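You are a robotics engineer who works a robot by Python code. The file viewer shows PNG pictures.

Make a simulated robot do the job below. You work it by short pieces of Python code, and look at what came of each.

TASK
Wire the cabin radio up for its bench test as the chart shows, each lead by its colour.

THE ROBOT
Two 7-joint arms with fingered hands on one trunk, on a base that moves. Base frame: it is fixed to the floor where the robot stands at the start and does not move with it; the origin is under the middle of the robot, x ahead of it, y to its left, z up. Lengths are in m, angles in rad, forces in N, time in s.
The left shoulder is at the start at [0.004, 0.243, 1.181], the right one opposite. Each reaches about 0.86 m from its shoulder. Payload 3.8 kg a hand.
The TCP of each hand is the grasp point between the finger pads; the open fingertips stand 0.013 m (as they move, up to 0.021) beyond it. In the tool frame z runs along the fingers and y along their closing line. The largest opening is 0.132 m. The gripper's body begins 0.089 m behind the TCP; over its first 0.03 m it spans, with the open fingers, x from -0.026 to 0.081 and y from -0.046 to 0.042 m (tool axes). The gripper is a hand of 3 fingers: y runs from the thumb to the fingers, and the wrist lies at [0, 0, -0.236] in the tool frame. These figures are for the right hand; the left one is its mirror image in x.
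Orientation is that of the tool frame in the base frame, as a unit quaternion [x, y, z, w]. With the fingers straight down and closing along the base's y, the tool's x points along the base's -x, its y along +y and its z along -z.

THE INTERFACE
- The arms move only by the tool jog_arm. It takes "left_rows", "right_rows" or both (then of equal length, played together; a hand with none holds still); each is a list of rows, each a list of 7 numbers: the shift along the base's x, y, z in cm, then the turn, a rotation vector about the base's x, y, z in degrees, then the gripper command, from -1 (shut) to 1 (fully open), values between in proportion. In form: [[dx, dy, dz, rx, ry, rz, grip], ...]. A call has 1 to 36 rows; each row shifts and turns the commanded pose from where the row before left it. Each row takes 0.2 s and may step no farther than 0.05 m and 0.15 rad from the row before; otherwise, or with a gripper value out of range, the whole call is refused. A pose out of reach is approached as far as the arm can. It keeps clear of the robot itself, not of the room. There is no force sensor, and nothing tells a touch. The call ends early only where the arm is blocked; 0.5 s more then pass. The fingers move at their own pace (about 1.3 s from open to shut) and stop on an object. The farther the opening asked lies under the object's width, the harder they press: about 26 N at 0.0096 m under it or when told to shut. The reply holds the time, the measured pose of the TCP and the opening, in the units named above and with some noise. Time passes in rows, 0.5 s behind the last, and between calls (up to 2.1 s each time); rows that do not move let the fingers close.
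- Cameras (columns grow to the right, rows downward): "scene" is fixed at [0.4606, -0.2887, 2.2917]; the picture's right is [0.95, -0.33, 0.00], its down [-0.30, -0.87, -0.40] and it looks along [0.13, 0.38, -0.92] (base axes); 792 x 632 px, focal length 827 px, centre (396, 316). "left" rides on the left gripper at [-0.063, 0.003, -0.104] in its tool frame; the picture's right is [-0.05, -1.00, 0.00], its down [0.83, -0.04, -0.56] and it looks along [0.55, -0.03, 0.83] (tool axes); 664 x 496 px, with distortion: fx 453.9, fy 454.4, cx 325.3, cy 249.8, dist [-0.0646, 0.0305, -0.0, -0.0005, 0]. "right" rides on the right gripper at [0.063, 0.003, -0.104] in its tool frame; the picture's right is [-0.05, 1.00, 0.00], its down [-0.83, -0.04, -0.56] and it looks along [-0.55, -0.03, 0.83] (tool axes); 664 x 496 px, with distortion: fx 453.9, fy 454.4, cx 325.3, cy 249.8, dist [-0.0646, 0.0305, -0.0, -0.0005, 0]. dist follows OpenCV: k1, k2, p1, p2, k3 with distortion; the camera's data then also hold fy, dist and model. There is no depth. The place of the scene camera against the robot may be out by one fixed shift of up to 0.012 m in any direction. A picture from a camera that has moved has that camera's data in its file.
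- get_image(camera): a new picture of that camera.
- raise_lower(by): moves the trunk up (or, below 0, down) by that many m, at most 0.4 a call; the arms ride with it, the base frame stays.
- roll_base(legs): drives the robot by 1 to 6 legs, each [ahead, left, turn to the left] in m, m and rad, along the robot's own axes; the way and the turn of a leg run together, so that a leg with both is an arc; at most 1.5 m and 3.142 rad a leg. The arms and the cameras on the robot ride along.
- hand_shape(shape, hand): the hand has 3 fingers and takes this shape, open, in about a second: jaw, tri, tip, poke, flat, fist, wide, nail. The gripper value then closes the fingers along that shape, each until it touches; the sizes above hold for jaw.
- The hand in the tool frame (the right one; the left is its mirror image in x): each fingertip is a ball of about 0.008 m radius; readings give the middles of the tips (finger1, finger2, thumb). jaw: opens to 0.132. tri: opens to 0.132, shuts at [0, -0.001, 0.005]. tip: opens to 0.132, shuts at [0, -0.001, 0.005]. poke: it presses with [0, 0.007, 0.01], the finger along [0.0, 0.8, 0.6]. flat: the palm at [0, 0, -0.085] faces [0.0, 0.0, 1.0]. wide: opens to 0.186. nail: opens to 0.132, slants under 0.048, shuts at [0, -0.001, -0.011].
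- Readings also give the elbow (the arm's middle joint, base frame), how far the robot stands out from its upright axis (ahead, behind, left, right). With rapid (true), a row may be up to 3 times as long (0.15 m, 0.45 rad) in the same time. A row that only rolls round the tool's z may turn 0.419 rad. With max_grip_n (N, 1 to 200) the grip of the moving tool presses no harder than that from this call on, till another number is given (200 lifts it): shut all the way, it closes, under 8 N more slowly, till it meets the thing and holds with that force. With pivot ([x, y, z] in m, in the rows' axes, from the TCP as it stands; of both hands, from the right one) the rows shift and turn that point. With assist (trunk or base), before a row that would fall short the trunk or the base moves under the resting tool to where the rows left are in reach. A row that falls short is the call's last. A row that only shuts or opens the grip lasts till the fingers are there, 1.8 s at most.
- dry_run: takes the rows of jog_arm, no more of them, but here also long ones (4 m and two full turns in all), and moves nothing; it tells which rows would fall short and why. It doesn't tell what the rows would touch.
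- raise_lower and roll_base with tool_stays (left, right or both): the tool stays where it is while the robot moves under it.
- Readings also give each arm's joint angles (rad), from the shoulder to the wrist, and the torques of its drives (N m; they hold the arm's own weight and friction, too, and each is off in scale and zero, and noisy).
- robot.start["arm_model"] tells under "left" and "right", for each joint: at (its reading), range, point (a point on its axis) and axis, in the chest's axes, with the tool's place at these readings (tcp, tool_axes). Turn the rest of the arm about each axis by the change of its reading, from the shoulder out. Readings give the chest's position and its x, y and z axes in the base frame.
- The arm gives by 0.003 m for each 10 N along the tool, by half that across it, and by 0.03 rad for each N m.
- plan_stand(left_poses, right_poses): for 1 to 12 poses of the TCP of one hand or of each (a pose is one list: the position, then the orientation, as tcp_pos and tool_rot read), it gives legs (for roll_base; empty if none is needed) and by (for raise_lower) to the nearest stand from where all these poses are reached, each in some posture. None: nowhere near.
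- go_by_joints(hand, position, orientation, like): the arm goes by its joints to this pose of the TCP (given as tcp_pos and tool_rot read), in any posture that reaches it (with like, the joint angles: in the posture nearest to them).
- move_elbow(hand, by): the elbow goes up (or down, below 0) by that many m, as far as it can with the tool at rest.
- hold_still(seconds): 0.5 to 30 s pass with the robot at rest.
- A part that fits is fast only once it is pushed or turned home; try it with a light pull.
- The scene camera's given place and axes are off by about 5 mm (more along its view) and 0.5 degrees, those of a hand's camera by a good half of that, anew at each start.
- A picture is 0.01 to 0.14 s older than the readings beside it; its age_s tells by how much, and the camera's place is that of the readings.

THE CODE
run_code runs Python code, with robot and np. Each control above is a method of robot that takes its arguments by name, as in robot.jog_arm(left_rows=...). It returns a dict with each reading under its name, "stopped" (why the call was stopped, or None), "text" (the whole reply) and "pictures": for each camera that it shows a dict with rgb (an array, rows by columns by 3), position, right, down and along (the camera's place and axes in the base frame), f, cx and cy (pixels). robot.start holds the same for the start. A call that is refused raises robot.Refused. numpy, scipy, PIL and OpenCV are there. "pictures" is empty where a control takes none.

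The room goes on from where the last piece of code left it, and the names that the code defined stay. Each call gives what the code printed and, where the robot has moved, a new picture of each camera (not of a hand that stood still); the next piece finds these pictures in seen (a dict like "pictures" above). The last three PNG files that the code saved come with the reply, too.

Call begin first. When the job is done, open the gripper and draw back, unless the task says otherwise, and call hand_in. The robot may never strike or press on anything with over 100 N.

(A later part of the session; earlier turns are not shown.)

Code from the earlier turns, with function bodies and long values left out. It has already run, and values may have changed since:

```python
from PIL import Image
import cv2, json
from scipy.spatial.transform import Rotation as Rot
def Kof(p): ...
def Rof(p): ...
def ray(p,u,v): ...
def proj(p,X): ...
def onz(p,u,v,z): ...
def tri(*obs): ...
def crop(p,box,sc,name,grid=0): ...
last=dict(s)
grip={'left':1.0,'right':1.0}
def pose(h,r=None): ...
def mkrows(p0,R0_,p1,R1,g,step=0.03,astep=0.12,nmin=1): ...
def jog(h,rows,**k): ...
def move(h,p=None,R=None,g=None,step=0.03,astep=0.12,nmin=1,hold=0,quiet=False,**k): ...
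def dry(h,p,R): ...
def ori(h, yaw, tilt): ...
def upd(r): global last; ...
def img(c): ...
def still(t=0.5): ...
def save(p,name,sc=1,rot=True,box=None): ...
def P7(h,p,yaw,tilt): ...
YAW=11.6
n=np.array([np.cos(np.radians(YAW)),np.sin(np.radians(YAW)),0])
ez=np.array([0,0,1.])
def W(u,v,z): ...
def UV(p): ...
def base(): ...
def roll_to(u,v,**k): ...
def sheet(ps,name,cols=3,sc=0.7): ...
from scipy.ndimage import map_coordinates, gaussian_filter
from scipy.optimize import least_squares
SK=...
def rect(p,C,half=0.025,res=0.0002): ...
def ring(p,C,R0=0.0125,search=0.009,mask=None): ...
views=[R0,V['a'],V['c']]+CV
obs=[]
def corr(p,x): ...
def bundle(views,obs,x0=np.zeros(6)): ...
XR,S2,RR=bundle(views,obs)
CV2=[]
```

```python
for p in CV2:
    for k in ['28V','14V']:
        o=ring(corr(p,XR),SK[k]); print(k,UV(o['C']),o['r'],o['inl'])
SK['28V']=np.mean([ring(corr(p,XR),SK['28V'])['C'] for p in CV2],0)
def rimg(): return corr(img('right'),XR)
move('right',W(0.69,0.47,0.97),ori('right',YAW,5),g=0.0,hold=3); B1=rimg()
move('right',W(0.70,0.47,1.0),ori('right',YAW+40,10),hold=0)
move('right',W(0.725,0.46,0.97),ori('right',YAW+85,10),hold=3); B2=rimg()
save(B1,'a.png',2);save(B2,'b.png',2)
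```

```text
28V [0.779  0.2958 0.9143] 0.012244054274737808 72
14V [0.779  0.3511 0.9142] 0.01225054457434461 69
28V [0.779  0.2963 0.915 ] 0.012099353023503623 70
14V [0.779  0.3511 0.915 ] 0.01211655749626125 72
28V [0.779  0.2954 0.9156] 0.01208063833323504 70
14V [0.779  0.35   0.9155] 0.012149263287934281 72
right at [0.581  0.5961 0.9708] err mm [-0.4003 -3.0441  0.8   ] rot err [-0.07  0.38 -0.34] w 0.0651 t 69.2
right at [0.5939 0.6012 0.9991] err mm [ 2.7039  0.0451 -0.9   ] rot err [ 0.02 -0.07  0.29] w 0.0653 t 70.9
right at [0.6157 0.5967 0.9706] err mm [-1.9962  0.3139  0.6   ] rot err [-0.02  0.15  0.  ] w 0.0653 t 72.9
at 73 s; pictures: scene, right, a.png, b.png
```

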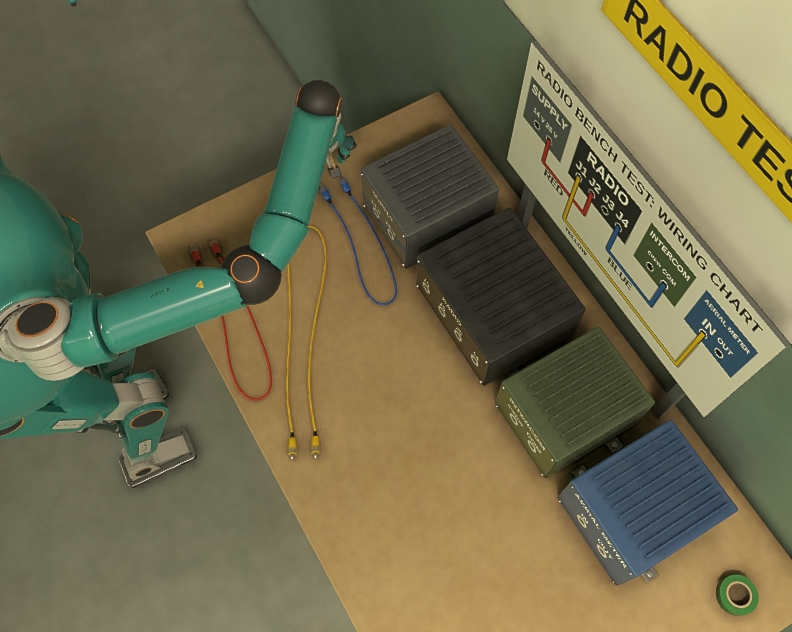

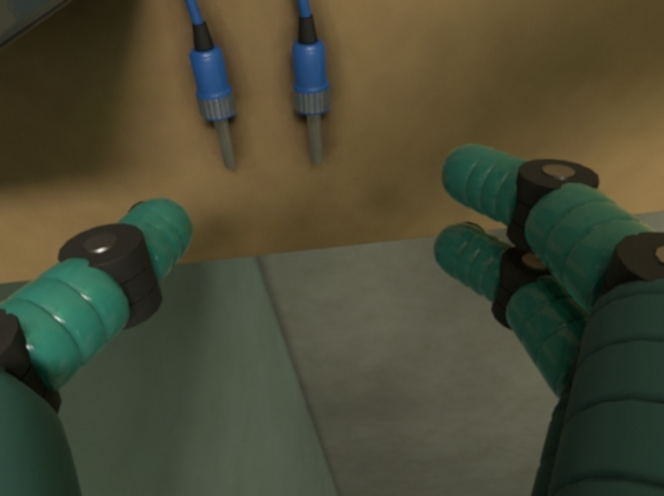

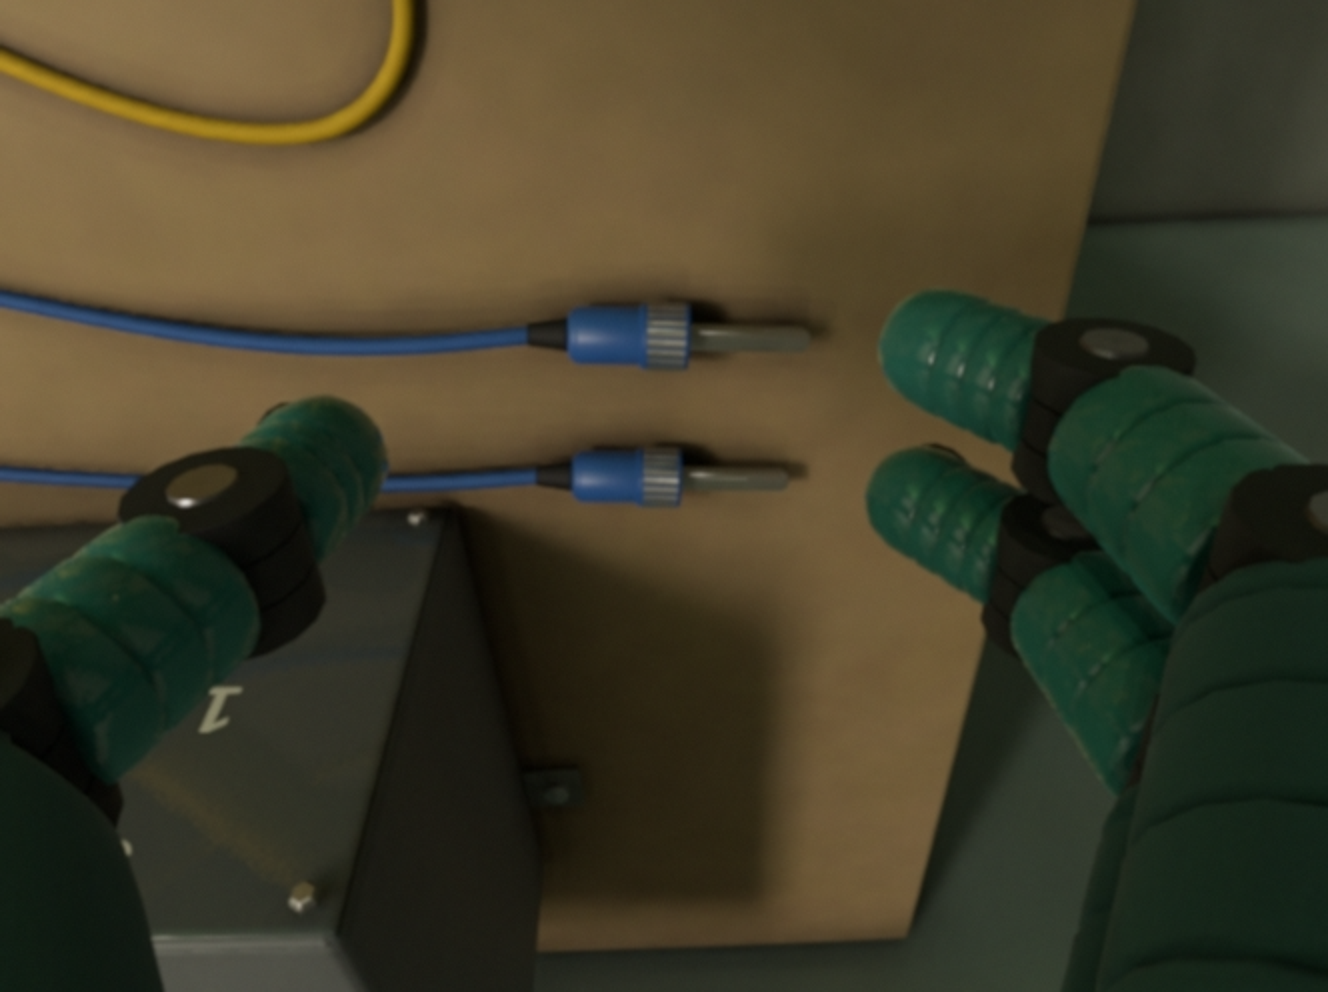

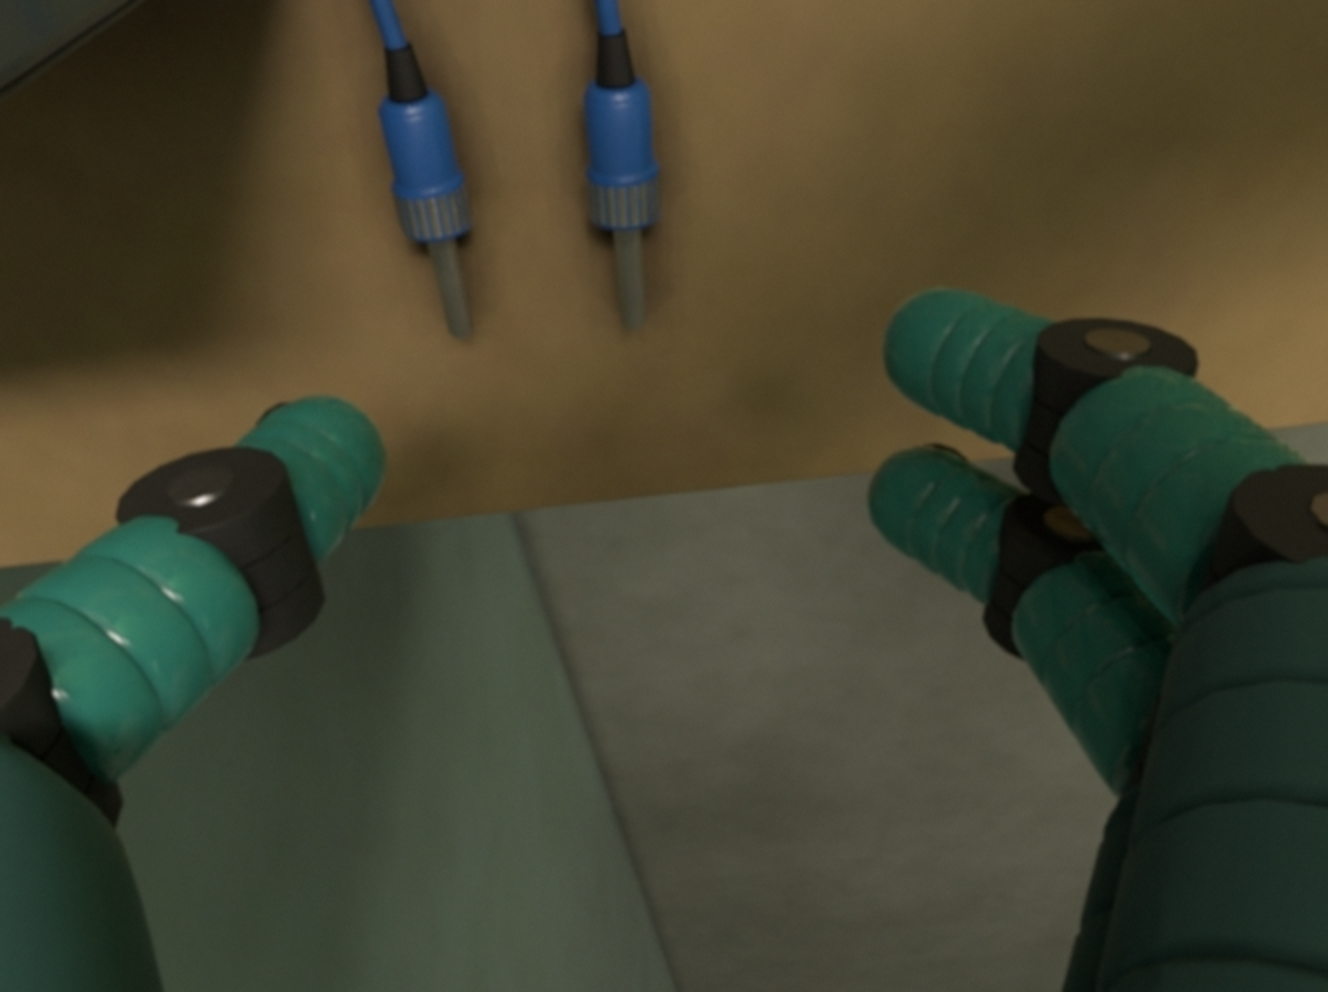

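```python
def h2(*a): return tuple(x/2-0.25 for x in a)
for nm,a,b in [('boot1',h2(528,335),h2(611,36)),('tip1',h2(811,338),h2(634,329)),('boot2',h2(537,475),h2(397,50)),('tip2',h2(790,478),h2(462,338))]:
    X,e=tri((B1,*a),(B2,*b)); print(nm,UV(X),e)
def topview(p,C,yaw,z=None,half=(0.05,0.025),res=0.0001):
    d=np.array([np.cos(np.radians(yaw)),np.sin(np.radians(yaw)),0]); l=np.cross(ez,d)
    A,B=np.meshgrid(np.arange(-half[0],half[0],res),np.arange(half[1],-half[1],-res))
    X=C+A.reshape(-1,1)*d+B.reshape(-1,1)*l
    uv=proj(p,X).reshape(*A.shape,2).astype(np.float32)
    return cv2.remap(p['rgb'],uv[...,0],uv[...,1],cv2.INTER_CUBIC)
save(B1,'a.png',8,box=(255,140,420,200))
save(B2,'b.png',7,box=(270,5,350,175))
for k in ['28V','14V']:
    print(k,[UV(x) if len(x)==3 and x[0]>0.1 else x for x in tri(*[(corr(p,XR),*ring(corr(p,XR),SK[k])['uv']) for p in CV2])])
```

```text
boot1 [0.7248 0.4381 0.8697] [0.0008 0.0008]
tip1 [0.7305 0.5072 0.8683] [0.0008 0.0008]
boot2 [0.7678 0.4346 0.8689] [0.001 0.001]
tip2 [0.7737 0.5037 0.868 ] [0.0008 0.0008]
28V [array([0.7799, 0.2957, 0.9143]), array([0.0005, 0.0001, 0.0005])]
14V [array([0.7799, 0.3509, 0.9142]), array([0.0006, 0.0002, 0.0005])]
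at 73 s; pictures: a.png, b.png
```

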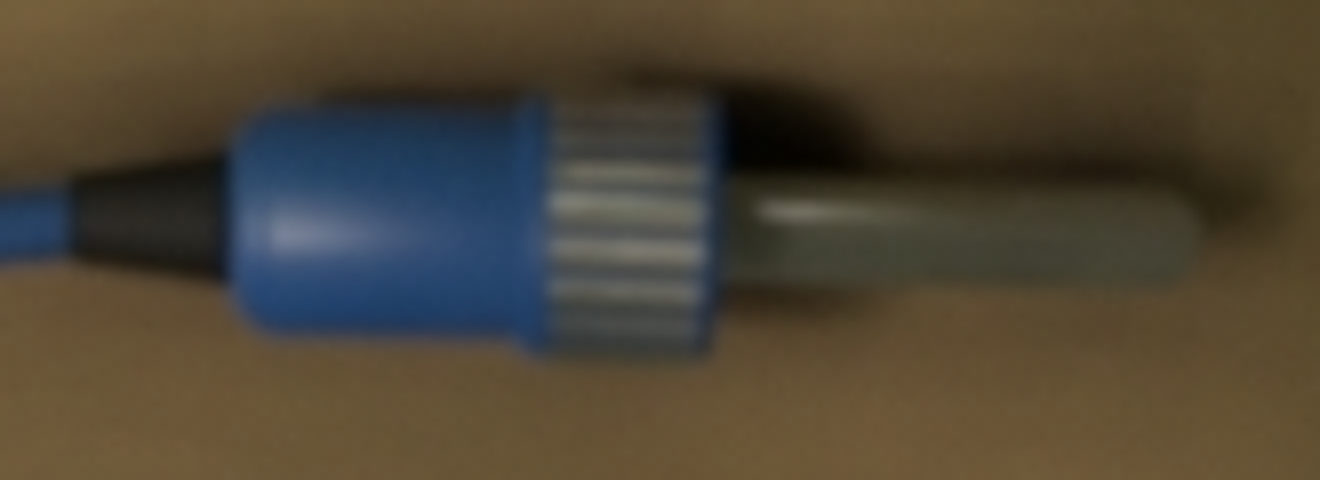

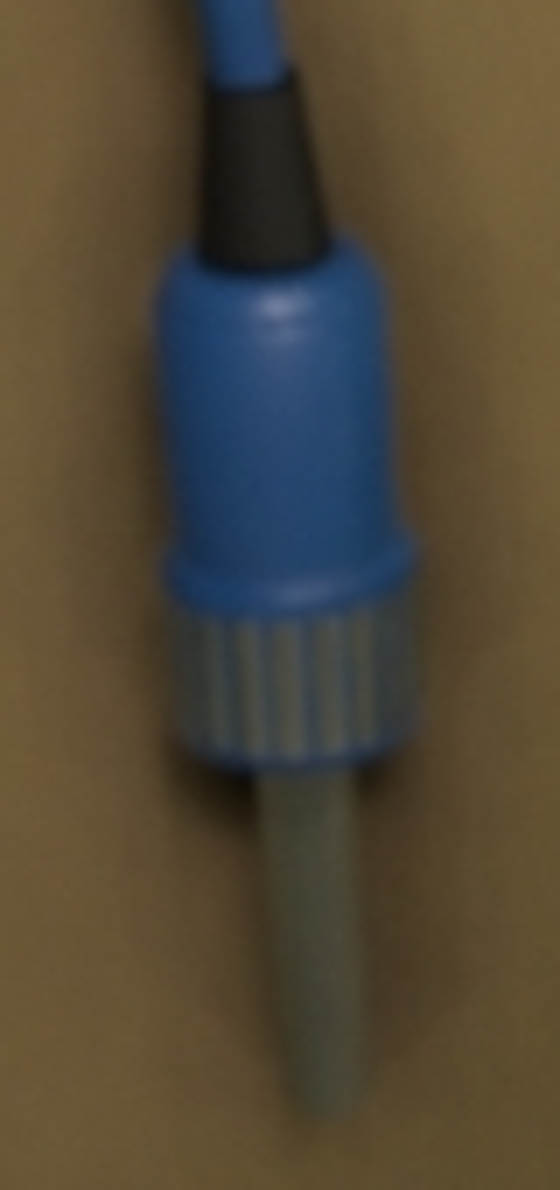

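```python
# camera in tool frame (averaged over all views, with the fitted mount correction)
allv=[corr(p,XR) for p in views+CV2]
CT=np.mean([p['tcp'][1].inv().apply(p['position']-p['tcp'][0]) for p in allv],0)
CR=Rot.from_matrix([p['tcp'][1].inv().as_matrix()@Rof(p) for p in allv]).mean().as_matrix()
print(CT*1000,CR.T)
def toolcam(p):
    q=dict(p); q['position']=CT.copy(); q['right'],q['down'],q['along']=CR.T; return q
def canvas(p,box,sc):
    im=cv2.resize(p['rgb'][box[1]:box[3],box[0]:box[2]],None,fx=sc,fy=sc,interpolation=cv2.INTER_CUBIC)
    im=np.clip((im/255.)**0.7*255*1.1,0,255).astype(np.uint8)
    def line(X,col=(255,255,255),closed=False,dots=False):
        uv=(np.atleast_2d(proj(p,X))-box[:2]+0.5)*sc-0.5
        if dots:
            for a in uv: cv2.circle(im,tuple(np.round(a).astype(int)),1,col,-1)
        else: cv2.polylines(im,[np.round(uv*16).astype(np.int32)],closed,col,1,cv2.LINE_AA,4)
    return im,line
def circ(C,a,r,N=48):
    a=a/np.linalg.norm(a); e1=np.cross(a,[0.3,0.5,0.81]); e1/=np.linalg.norm(e1); e2=np.cross(a,e1)
    t=np.linspace(0,2*np.pi,N+1)[:,None]; return C+r*(np.cos(t)*e1+np.sin(t)*e2)
def draw_tips(q,line,tips):
    for t in tips:
        t=np.array(t); line(circ(t,t-q['position'],0.008),(255,0,255),dots=True)
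r=jog('right',[[0]*6+[-0.55]]); p=rimg(); print(r['right_width'],r['right_fingertips'])
q=toolcam(p); im,line=canvas(q,(180,100,480,320),4); draw_tips(q,line,r['right_fingertips']); Image.fromarray(im).save('a.png')
```

```text
[  59.0316    4.6741 -102.3944] [[-0.0478  0.9988 -0.0032]
 [-0.8331 -0.0417 -0.5515]
 [-0.551  -0.0237  0.8342]]
0.0298 [[0.0129, 0.0217, 0.0048], [-0.012, 0.0216, 0.0049], [0.0004, -0.0227, 0.0038]]
at 74 s; pictures: scene, right, a.png
```

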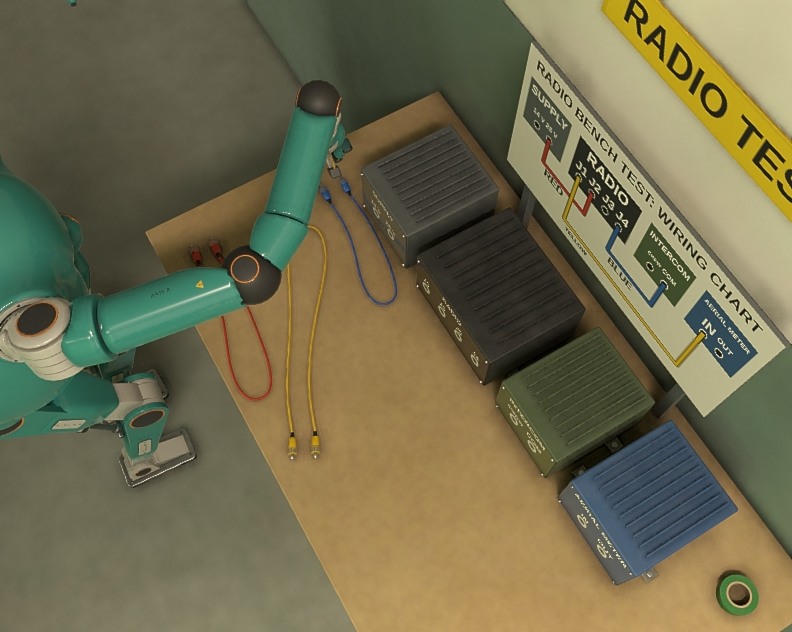

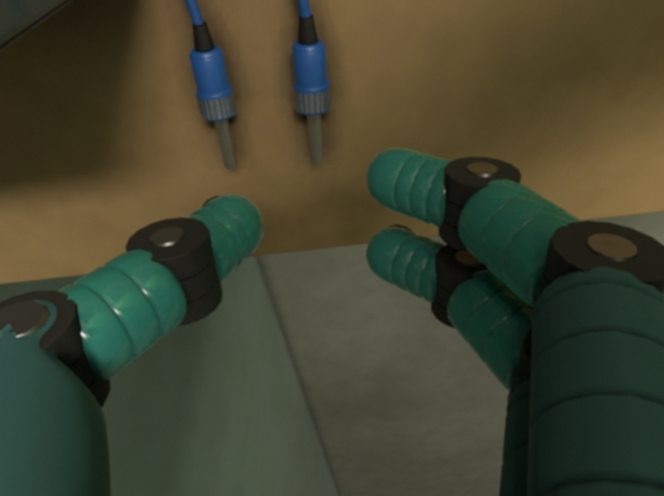

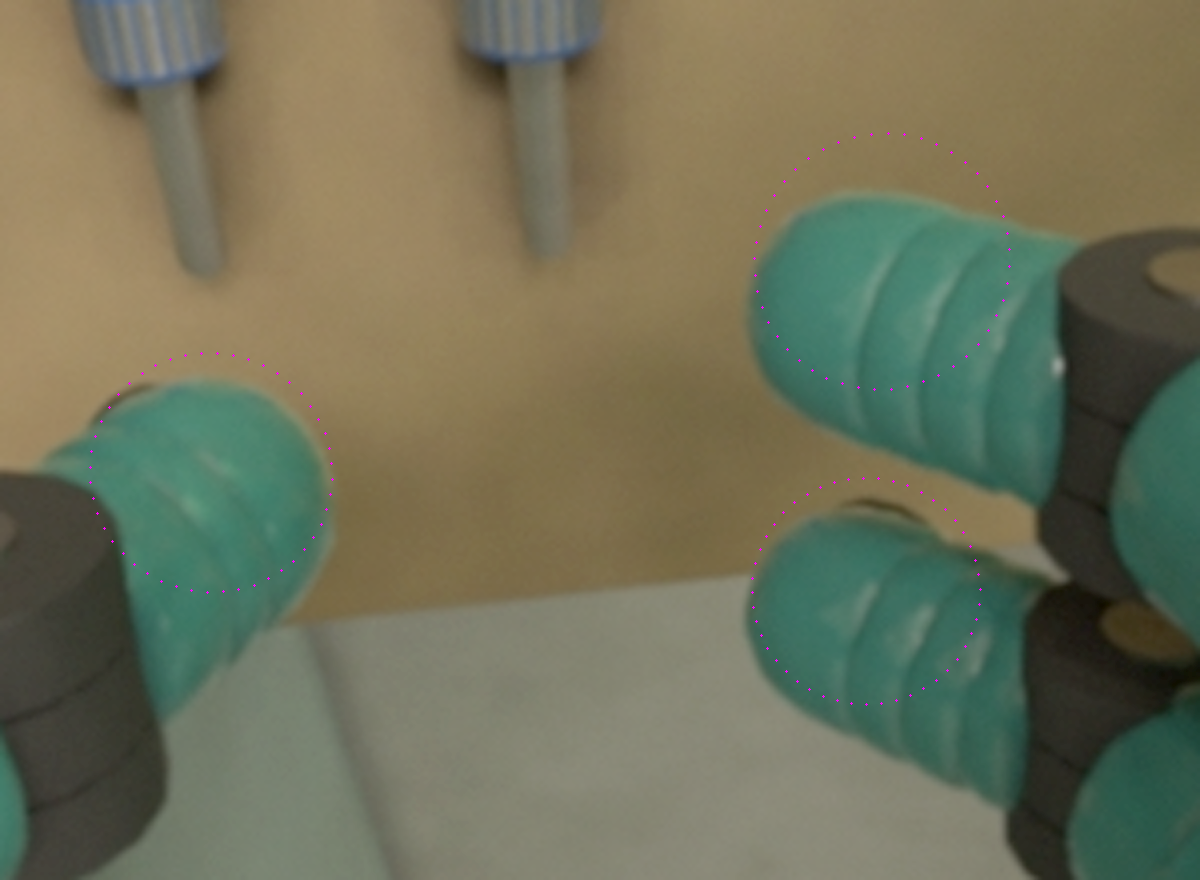

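```python
CT=CT-0.00175*CR[:,1]
def wcam(p):
    # camera placed by the hand's pose (frame in which tool offsets are exact)
    t,R=p['tcp']; q=dict(p); q['position']=t+R.apply(CT); q['right'],q['down'],q['along']=(R.as_matrix()@CR).T; return q
MODEL={'blue':dict(pin=0.0297,rp=0.0032,rc=0.008,lc=0.012,rb=0.0071,lb=0.030,boot=0.0396)}
def dirv(yaw,pitch=0): 
    a,b=np.radians(yaw),np.radians(pitch); return np.array([np.cos(a)*np.cos(b),np.sin(a)*np.cos(b),np.sin(b)])
def limbs(q,F,d,s0,s1,r,N=8):
    out=[]
    v=q['position']-F; v=v-(v@d)*d; D=np.linalg.norm(v); v/=D; l=np.cross(d,v)
    for sg in (1,-1):
        o=r*(v*r/D+sg*l*np.sqrt(1-(r/D)**2))
        out.append(F+np.linspace(s0,s1,N)[:,None]*d+o)
    return out
def arc(q,C,d,r):
    X=circ(C,d,r,72); k=((X-C)*(q['position']-X)).sum(1)>0; return X[k]
def draw_plug(q,line,F,d,M,col=(255,255,255)):
    for s0,s1,r in [(0,M['pin']-M['rp'],M['rp']),(-M['lc'],0,M['rc']),(-M['lb']+0.003,-M['lc'],M['rb'])]:
        for L in limbs(q,F,d,s0,s1,r): line(L,col,dots=True)
    for s_,r in [(0,M['rc']),(-M['lc'],M['rc']),(-M['lb'],0.004),(-M['boot'],0.0028)]: line(arc(q,F+s_*d,d,r),col,dots=True)
    c=F+(M['pin']-M['rp'])*d; line(circ(c,c-q['position'],M['rp'],20),col,dots=True)
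ZT=0.862
bt=W(0.7248,0.4381,0.8695); tp=W(0.7305,0.5072,0.8695)
d=(tp-bt)/np.linalg.norm(tp-bt); yaw=np.degrees(np.arctan2(d[1],d[0])); F=bt+0.0396*d; print(yaw)
TILT=5
G=F-0.0225*d; G[2]=0.8765
move('right',G+[0,0,0.06],ori('right',yaw,TILT),g=-0.62,hold=1)
move('right',G+[0,0,0.025],ori('right',yaw,TILT),hold=3,step=0.015)
p=rimg(); q=wcam(p); im,line=canvas(q,(210,70,420,300),5); draw_plug(q,line,F,d,MODEL['blue']); Image.fromarray(im).save('a.png')
```

```text
96.88439644109963
right at [0.6199 0.5914 0.9369] err mm [ 0.0458 -0.4699  0.4   ] rot err [ 0.28 -0.04  0.09] w 0.0229 t 75.3
right at [0.6208 0.593  0.9013] err mm [ 0.9458  1.1301 -0.2   ] rot err [-0.3   0.16  0.1 ] w 0.0239 t 76.6
at 77 s; pictures: scene, right, a.png
```

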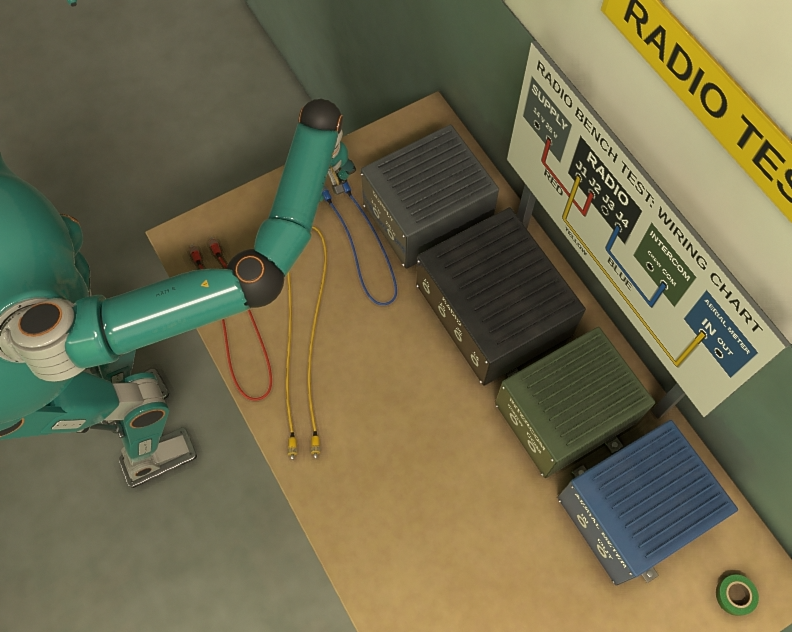

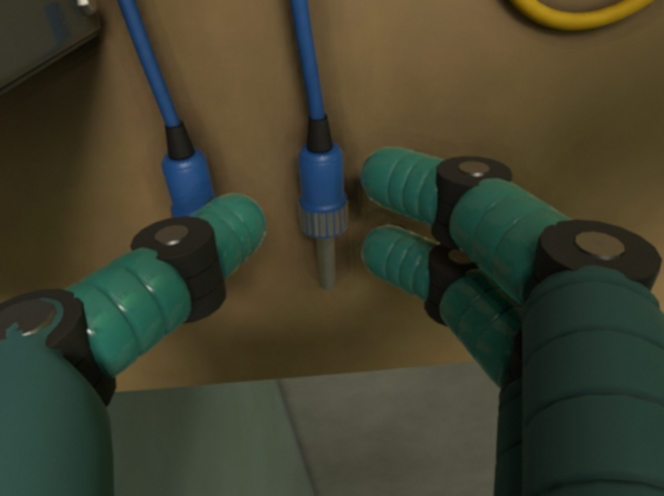

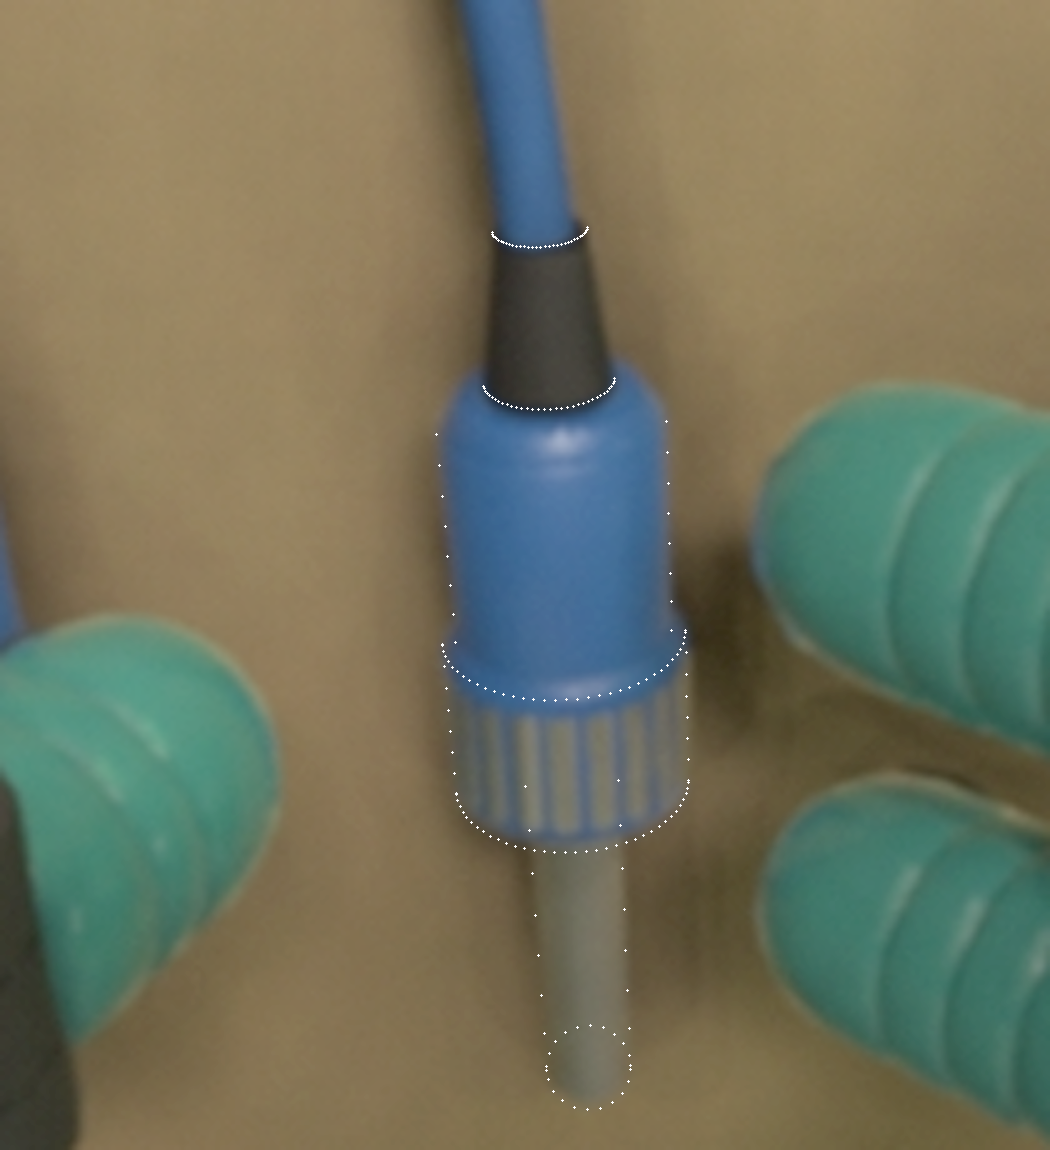

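```python
def rel(h,dp,rv=(0,0,0),g=None,hold=1,step=0.01,**k):
    g=grip[h] if g is None else g
    dp=np.array(dp,float); rv=np.array(rv,float)
    N=max(1,int(np.ceil(max(np.linalg.norm(dp)/step,np.linalg.norm(rv)/5))))
    return jog(h,[list(dp/N*100)+list(rv/N)+[g]]*N+[[0]*6+[g]]*hold,**k)
def track(p0,p1,c,hw=22,sr=14):
    x,y=int(round(c[0])),int(round(c[1]))
    a=p0['rgb'][y-hw:y+hw,x-hw:x+hw]; b=p1['rgb'][y-hw-sr:y+hw+sr,x-hw-sr:x+hw+sr]
    a=cv2.resize(a,None,fx=4,fy=4,interpolation=cv2.INTER_CUBIC); b=cv2.resize(b,None,fx=4,fy=4,interpolation=cv2.INTER_CUBIC)
    sc=cv2.matchTemplate(b,a,cv2.TM_CCOEFF_NORMED); iy,ix=np.unravel_index(sc.argmax(),sc.shape)
    return np.array([ix/4-sr,iy/4-sr])
t0=pose('right')[0]
rel('right',G+[0,0,0.005]-t0)
p0=rimg(); c=proj(wcam(p0),F-0.030*d); print(c, pose('right')[0]-G,last['right_joint torques'])
for i in range(5):
    rel('right',[0,0,-0.0015]); p1=rimg()
    print(i,track(p0,p1,c),(pose('right')[0]-G)*1000,last['right_joint torques'],np.array(last['right_fingertips'])[:,2]*1000)
```

```text
[317.5766 188.2759] [ 0.0006 -0.0014  0.0035] [17.25, 6.33, 6.61, 0.19, -0.15, 0.22, 0.17]
0 [ 1.5 -1.5] [-0.4542  0.5301  3.1   ] [17.03, 4.99, 6.35, -0.18, -0.13, 0.16, 0.15] [5.  6.2 3.4]
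1 [1.75 1.5 ] [0.9458 0.2301 1.2   ] [17.05, 5.29, 6.47, 0.26, -0.14, 0.14, 0.12] [5.  6.2 3.4]
2 [2.25 4.25] [0.0458 0.0301 1.2   ] [16.84, 5.01, 6.71, 0.17, -0.18, 0.19, 0.14] [5.  6.2 3.4]
3 [-2.  5.] [-0.6542  0.8301 -0.9   ] [16.03, 4.21, 5.89, -0.05, -0.18, 0.12, 0.13] [4.7 6.2 3.4]
4 [-3.    6.25] [-1.4542  0.4301 -1.3   ] [15.55, 4.9, 5.62, -0.22, -0.28, 0.12, 0.14] [4.7 6.2 3.4]
at 80 s; pictures: scene, right
```

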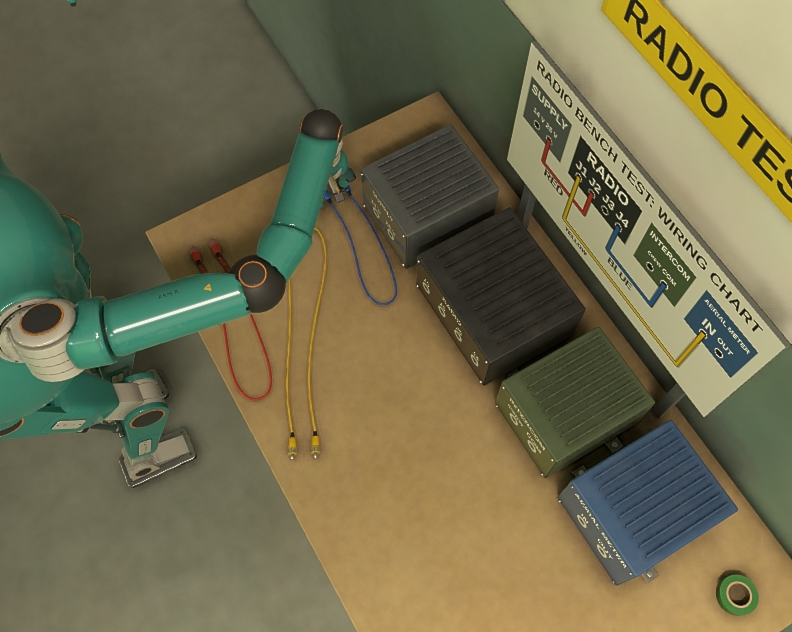

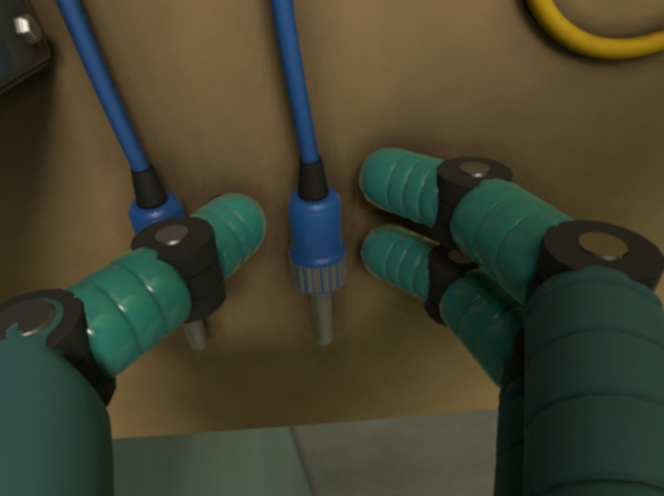

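```python
rel('right',[0,0,0.002])
p=rimg(); q=wcam(p); im1,line=canvas(q,(230,130,410,360),3); draw_plug(q,line,F,d,MODEL['blue'])
r=jog('right',[[0]*6+[-1]]+[[0]*6+[-1]]*2,max_grip_n=12)
print(r['right_width'],r['right_fingertips'])
p=rimg(); q=wcam(p); im2,line=canvas(q,(230,130,410,360),3); draw_plug(q,line,F,d,MODEL['blue'])
Image.fromarray(np.hstack([im1,im2])).save('a.png')
```

```text
0.0092 [[0.0115, 0.0103, 0.0043], [-0.0126, 0.0127, 0.0051], [0.0004, -0.0138, 0.0034]]
at 82 s; pictures: scene, right, a.png
```

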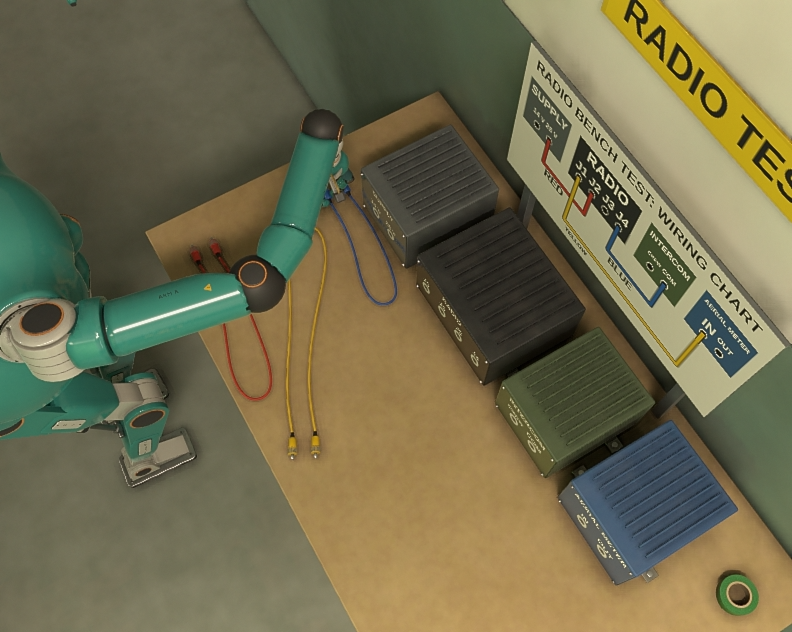

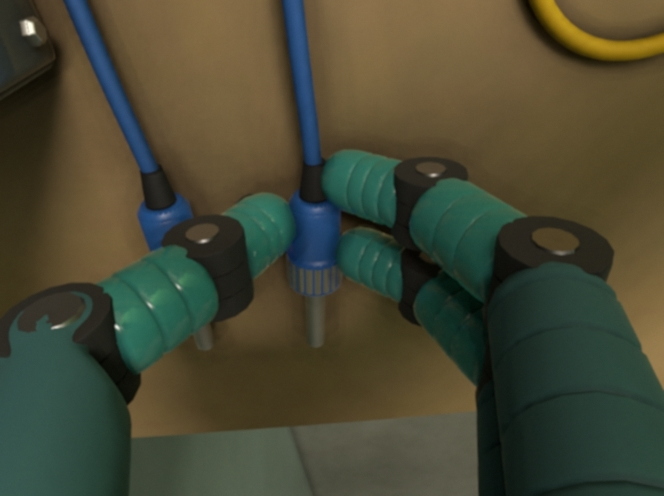

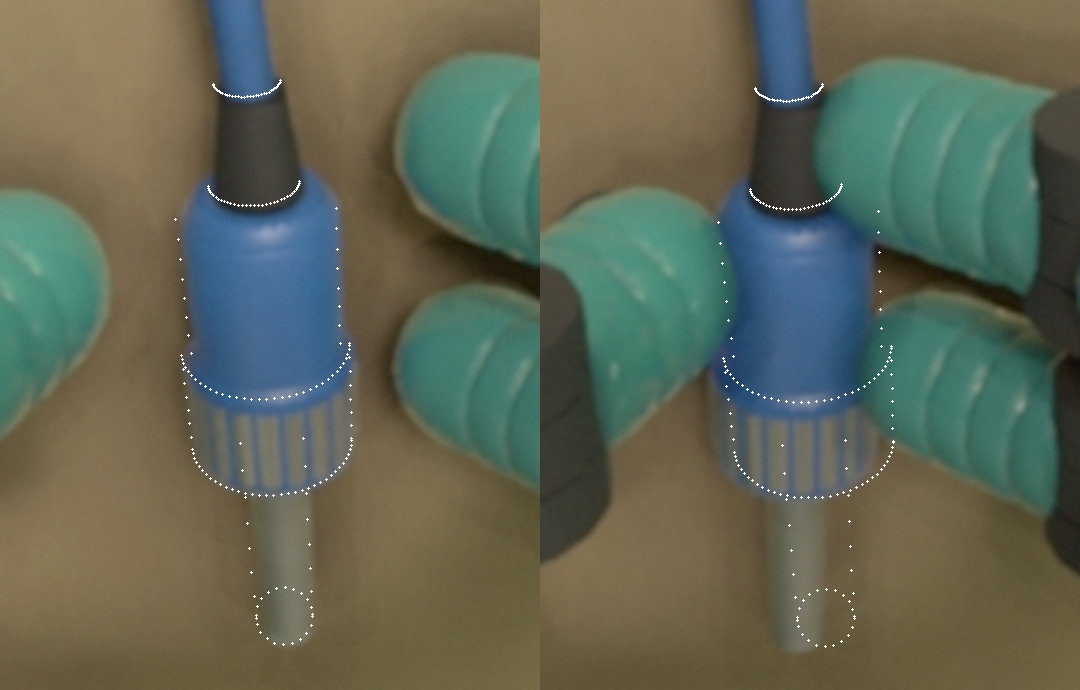

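```python
PRE=rimg()
rel('right',[0,0,0.012],step=0.006)
r=jog('right',[[0]*6+[-1]]*3,max_grip_n=22); print(r['right_width'],r['right_fingertips'])
rel('right',W(-0.02,0,0.04),hold=2)
def feats(q,F,d,M):
    # returns list of (3D point, 3D tangent)
    P_=[];T_=[];K_=[]
    segs=[(-M['lc']+0.001,-0.001,M['rc'],6),(-M['lb']+0.004,-M['lc']-0.004,M['rb'],6),(-M['boot']+0.001,-M['lb']-0.003,None,3)]
    if M['pin']>0.02: segs.append((0.010,M['pin']-0.005,M['rp'],8))
    for j,(s0,s1,r,N) in enumerate(segs):
        if r is None: continue
        for L in limbs(q,F,d,s0,s1,r,N):
            for X in L: P_.append(X);T_.append(d);K_.append(j)
    v=q['position']-F; v=v-(v@d)*d; v/=np.linalg.norm(v); l=np.cross(d,v)
    for j,(s_,r,am,N) in enumerate([(M.get('sf',-0.0005),M['rc'],65,9),(-M['lb'],M.get('rbo',0.0042),50,6),(-M['boot'],0.0024,40,5)]):
        for a in np.radians(np.linspace(-am,am,N)):
            P_.append(F+s_*d+r*(v*np.cos(a)+l*np.sin(a)));T_.append(-v*np.sin(a)+l*np.cos(a));K_.append(10+j)
    if M['pin']>0.02:
        c=F+(M['pin']-M['rp'])*d; w=c-q['position']; w/=np.linalg.norm(w); f=d-(d@w)*w; f/=np.linalg.norm(f)
        for a in np.radians(np.linspace(-40,40,5)):
            P_.append(c+M['rp']*(f*np.cos(a)+l*np.sin(a)));T_.append(-f*np.sin(a)+l*np.cos(a));K_.append(20)
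    return np.array(P_),np.array(T_),np.array(K_)
def greenmask(rgb):
    a=rgb.astype(float); return (a[...,1]>1.35*a[...,0]+4)&(a[...,1]>1.02*a[...,2])
def edges(q,F,d,M,sr):
    P_,T_,K_=feats(q,F,d,M); uv=proj(q,P_); t=proj(q,P_+0.0003*T_)-uv; t/=np.linalg.norm(t,axis=1)[:,None]; nn=np.c_[-t[:,1],t[:,0]]
    im=np.sqrt(q['rgb'].astype(float)); gm=cv2.dilate(greenmask(q['rgb']).astype(np.uint8),np.ones((5,5)))
    ss=np.arange(-sr-2,sr+2.01,0.25); out=np.full((len(uv),2),np.nan)
    for i in range(len(uv)):
        x,y=uv[i].round().astype(int)
        if not(0<=x<664 and 0<=y<496) or gm[y,x]: continue
        pr=0
        for o in (-1.5,0,1.5):
            xy=uv[i]+o*t[i]+ss[:,None]*nn[i]
            pr=pr+np.stack([map_coordinates(im[...,c],[xy[:,1],xy[:,0]],order=1) for c in range(3)],1)/3
        g=np.gradient(gaussian_filter(pr,(3,0)),axis=0); lum=g.mean(1,keepdims=True); e=np.sqrt((0.5*lum[:,0])**2*3+((g-lum)**2).sum(1)*4)
        e=e*np.exp(-0.5*(ss/(sr*1.2))**2); k=e[8:-8].argmax()+8
        if 8<k<len(ss)-9: out[i]=uv[i]+ss[k]*nn[i]
    return out,nn,K_
def fitplug(q,F,d,M,fixz=None,pitch=None,show=True,srs=(7,5,3,2.5),up=ez,prior=1.0):
    e1=np.cross(up,d); e1/=np.linalg.norm(e1); e2=np.cross(d,e1); F0,d0=F.copy(),d.copy()
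    def un(x):
        dd=d0+x[3]*e1+x[4]*e2; return F0+x[:3],dd/np.linalg.norm(dd)
    x=np.zeros(5)
    for sr in srs:
        E,nn,K_=edges(q,*un(x),M,sr); ok=~np.isnan(E[:,0])
        def f(x):
            Fx,dx=un(x); uv=proj(q,feats(q,Fx,dx,M)[0]); r=((uv-E)*nn).sum(1)[ok]
            ex=[x[0]/0.01,x[1]/0.01,x[2]/0.01,x[3]/0.3,x[4]/0.2]
            ex=[prior*a for a in ex]
            return np.r_[r,ex]
        def f2(x):
            r=f(x); r=np.sign(r)*np.sqrt(2*0.7**2*np.log1p((r/0.7)**2)/2+1e-12); Fx,dx=un(x)
            return np.r_[r,(Fx@up-fixz)/0.0001 if fixz is not None else 0,(dx@up-pitch)/0.002 if pitch is not None else 0]
        x=least_squares(f2,x,x_scale=[.001,.001,.001,.02,.02],diff_step=None).x
    r=f(x)[:-5]
    if show: print('fit n',ok.sum(),'rms',np.sqrt((r**2).mean()).round(2),{int(k):round(float(np.median(r[K_[ok]==k])),1) for k in set(K_[ok])})
    return un(x)
def showfit(q,F,d,M,name=None,box=(230,130,410,370),sc=3,extra=None):
    im,line=canvas(q,box,sc); draw_plug(q,line,F,d,M)
    if extra: extra(line)
    if name: Image.fromarray(im).save(name)
    return im
def ang(d): return np.degrees([np.arctan2(d[1],d[0]),np.arcsin(d[2])])
ims=[]
for pp in [B2,p0,p1]:
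    q=wcam(pp); F1,d1=fitplug(q,F,d,MODEL['blue']); print((F1-F)*1000,ang(d1))
H=rimg(); q=wcam(H); t,R=H['tcp']; d2=dirv(yaw-3.5)
F1,d1=fitplug(q,t+0.0225*d2-[0,0,0.0065],d2,MODEL['blue']); print(R.inv().apply(F1-t)*1000,ang(d1)); showfit(q,F1,d1,MODEL['blue'],'a.png',sc=4)
```

```text
0.0093 [[0.0115, 0.0103, 0.0043], [-0.0112, 0.0117, 0.0052], [-0.0002, -0.0136, 0.0031]]
fit n 65 rms 0.42 {0: 0.0, 1: 0.0, 3: 0.0, 10: 0.7, 11: -0.4, 12: -0.0, 20: -0.2}
[-0.454   0.1095 -4.0978] [96.9986  0.6493]
fit n 65 rms 0.48 {0: -0.7, 1: 0.0, 3: 0.0, 10: 0.2, 11: -0.1, 12: 0.0, 20: -0.2}
[ 0.5067  0.2079 -1.4797] [96.8922  0.048 ]
fit n 65 rms 0.45 {0: -0.6, 1: -0.0, 3: 0.1, 10: 0.2, 11: -0.0, 12: 0.0, 20: -0.0}
[-0.8356  1.2471 -1.6904] [96.9458  0.3653]
fit n 49 rms 0.39 {0: 0.6, 1: -0.3, 3: -0.0, 10: 0.3, 11: -0.2, 12: 0.2, 20: -0.3}
[-23.1526  -1.9795   9.1055] [94.1335  0.7185]
at 85 s; pictures: scene, right, a.png
```

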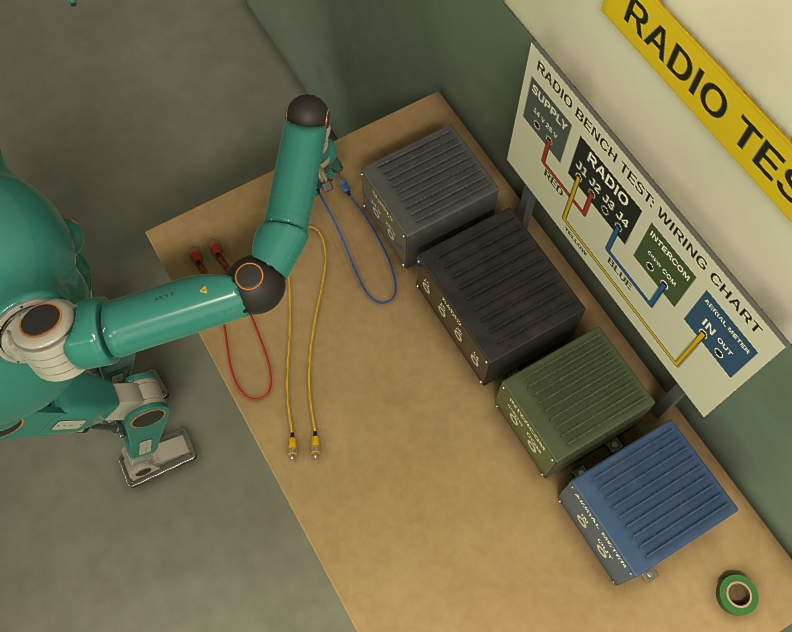

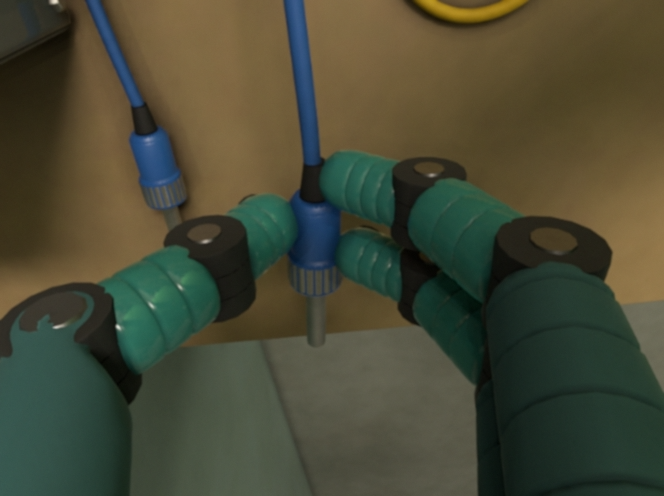

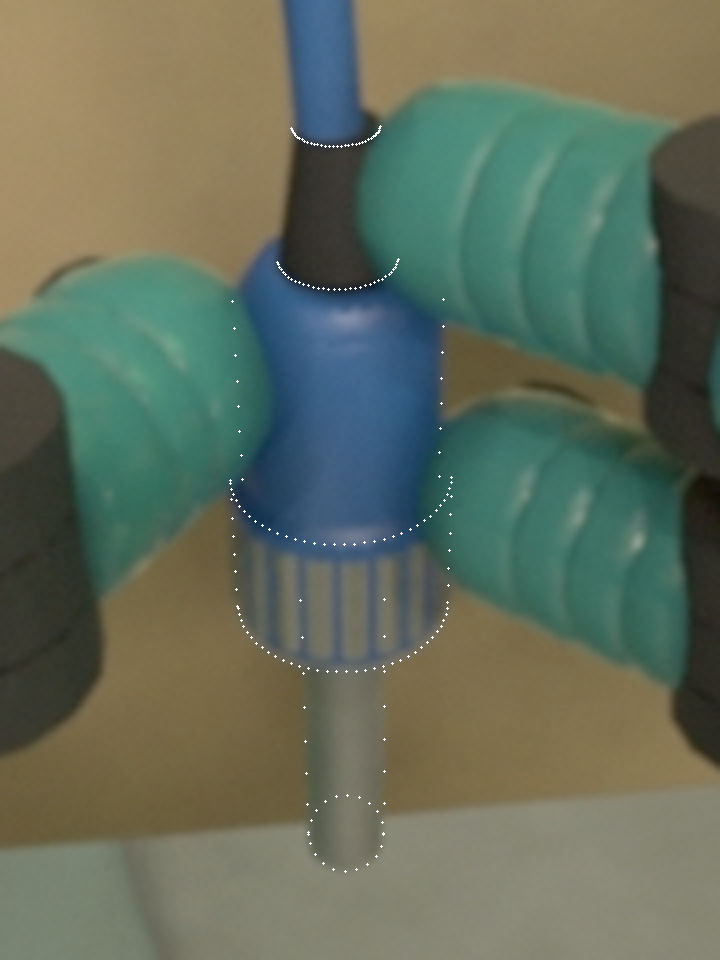

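```python
MODEL['blue']={k:v*0.99 for k,v in MODEL['blue'].items()}
def inhand(M,Ft=None,dt=None,name=None,**k):
    H=rimg(); q=toolcam(H)
    Ft=HELD[0] if Ft is None else Ft; dt=HELD[1] if dt is None else dt
    F1,d1=fitplug(q,Ft.copy(),dt.copy(),M,up=np.array([0,0,-1.]),**k)
    print('in hand F',F1*1000,'d',d1,'world',ang(H['tcp'][1].apply(d1))-[YAW,0],'w',last['right_width'])
    if name: showfit(q,F1,d1,M,name)
    return F1,d1
HELD=(R.inv().apply(F1-t),R.inv().apply(d1))
HELD=inhand(MODEL['blue'])
move('right',W(0.68,0.40,1.05),ori('right',YAW+70,5),step=0.02)
move('right',W(0.62,0.25,1.05),ori('right',YAW+5,5),step=0.02,astep=0.1,hold=2)
HELD=inhand(MODEL['blue'])
```

```text
fit n 49 rms 0.39 {0: 0.6, 1: -0.2, 3: 0.0, 10: 0.3, 11: -0.2, 12: 0.0, 20: -0.2}
in hand F [-22.2214  -1.907    7.8577] d [-0.9961 -0.0496  0.0725] world [82.5412  0.6315] w 0.0093
right at [0.5879 0.5293 1.0487] err mm [ 2.22    0.7369 -1.3   ] rot err [-0.12  0.06 -0.12] w 0.0093 t 87.2
right at [0.5555 0.3707 1.0498] err mm [-1.5672  1.1379 -0.2   ] rot err [ 0.02 -0.32 -0.15] w 0.0092 t 90.1
fit n 47 rms 0.64 {0: 0.2, 1: -0.0, 3: 0.2, 10: 0.2, 11: -0.1, 12: -0.0, 20: 0.0}
in hand F [-22.0731  -2.1246   7.4648] d [-0.9965 -0.0452  0.0709] world [2.2632 1.2486] w 0.0092
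at 90 s; pictures: scene, right
```

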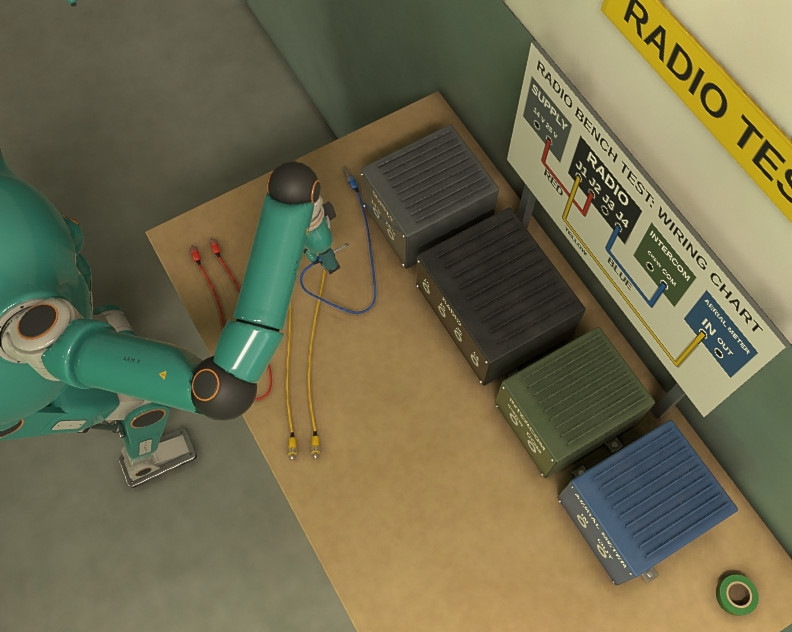

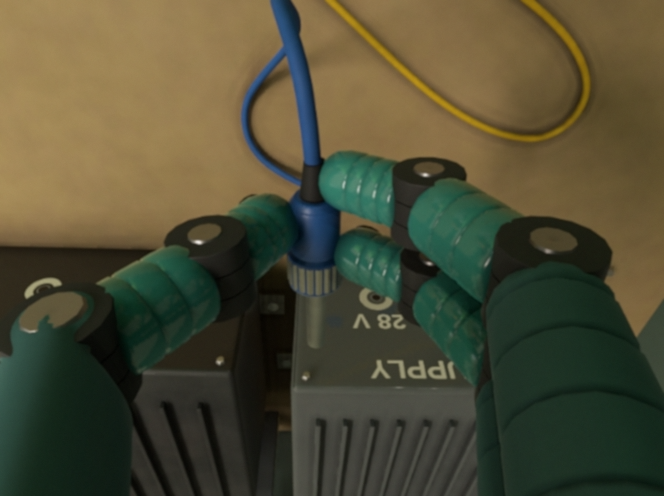

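```python
def sc_uv(u,v,z=0.87,p=None): return UV(onz(p or seen['scene'],u,v,z))+[0.003,0.004,0]
print(sc_uv(356,191),sc_uv(347,167))
move('right',W(0.50,0.25,1.08),ori('right',YAW-10,5),step=0.02)
roll_to(0.10,0.33)
print(UV(pose('right')[0]))
```

```text
[0.7829 0.4381 0.87  ] [0.7953 0.4971 0.87  ]
right at [0.4391 0.3437 1.081 ] err mm [-0.4181 -1.7328  1.    ] rot err [-0.07  0.07  0.  ] w 0.0092 t 92.1
base [0.0286 0.3488 0.196 ] uv [0.0982 0.3359]
[0.4985 0.0344 1.0815]
at 95 s; pictures: scene, right, left
```

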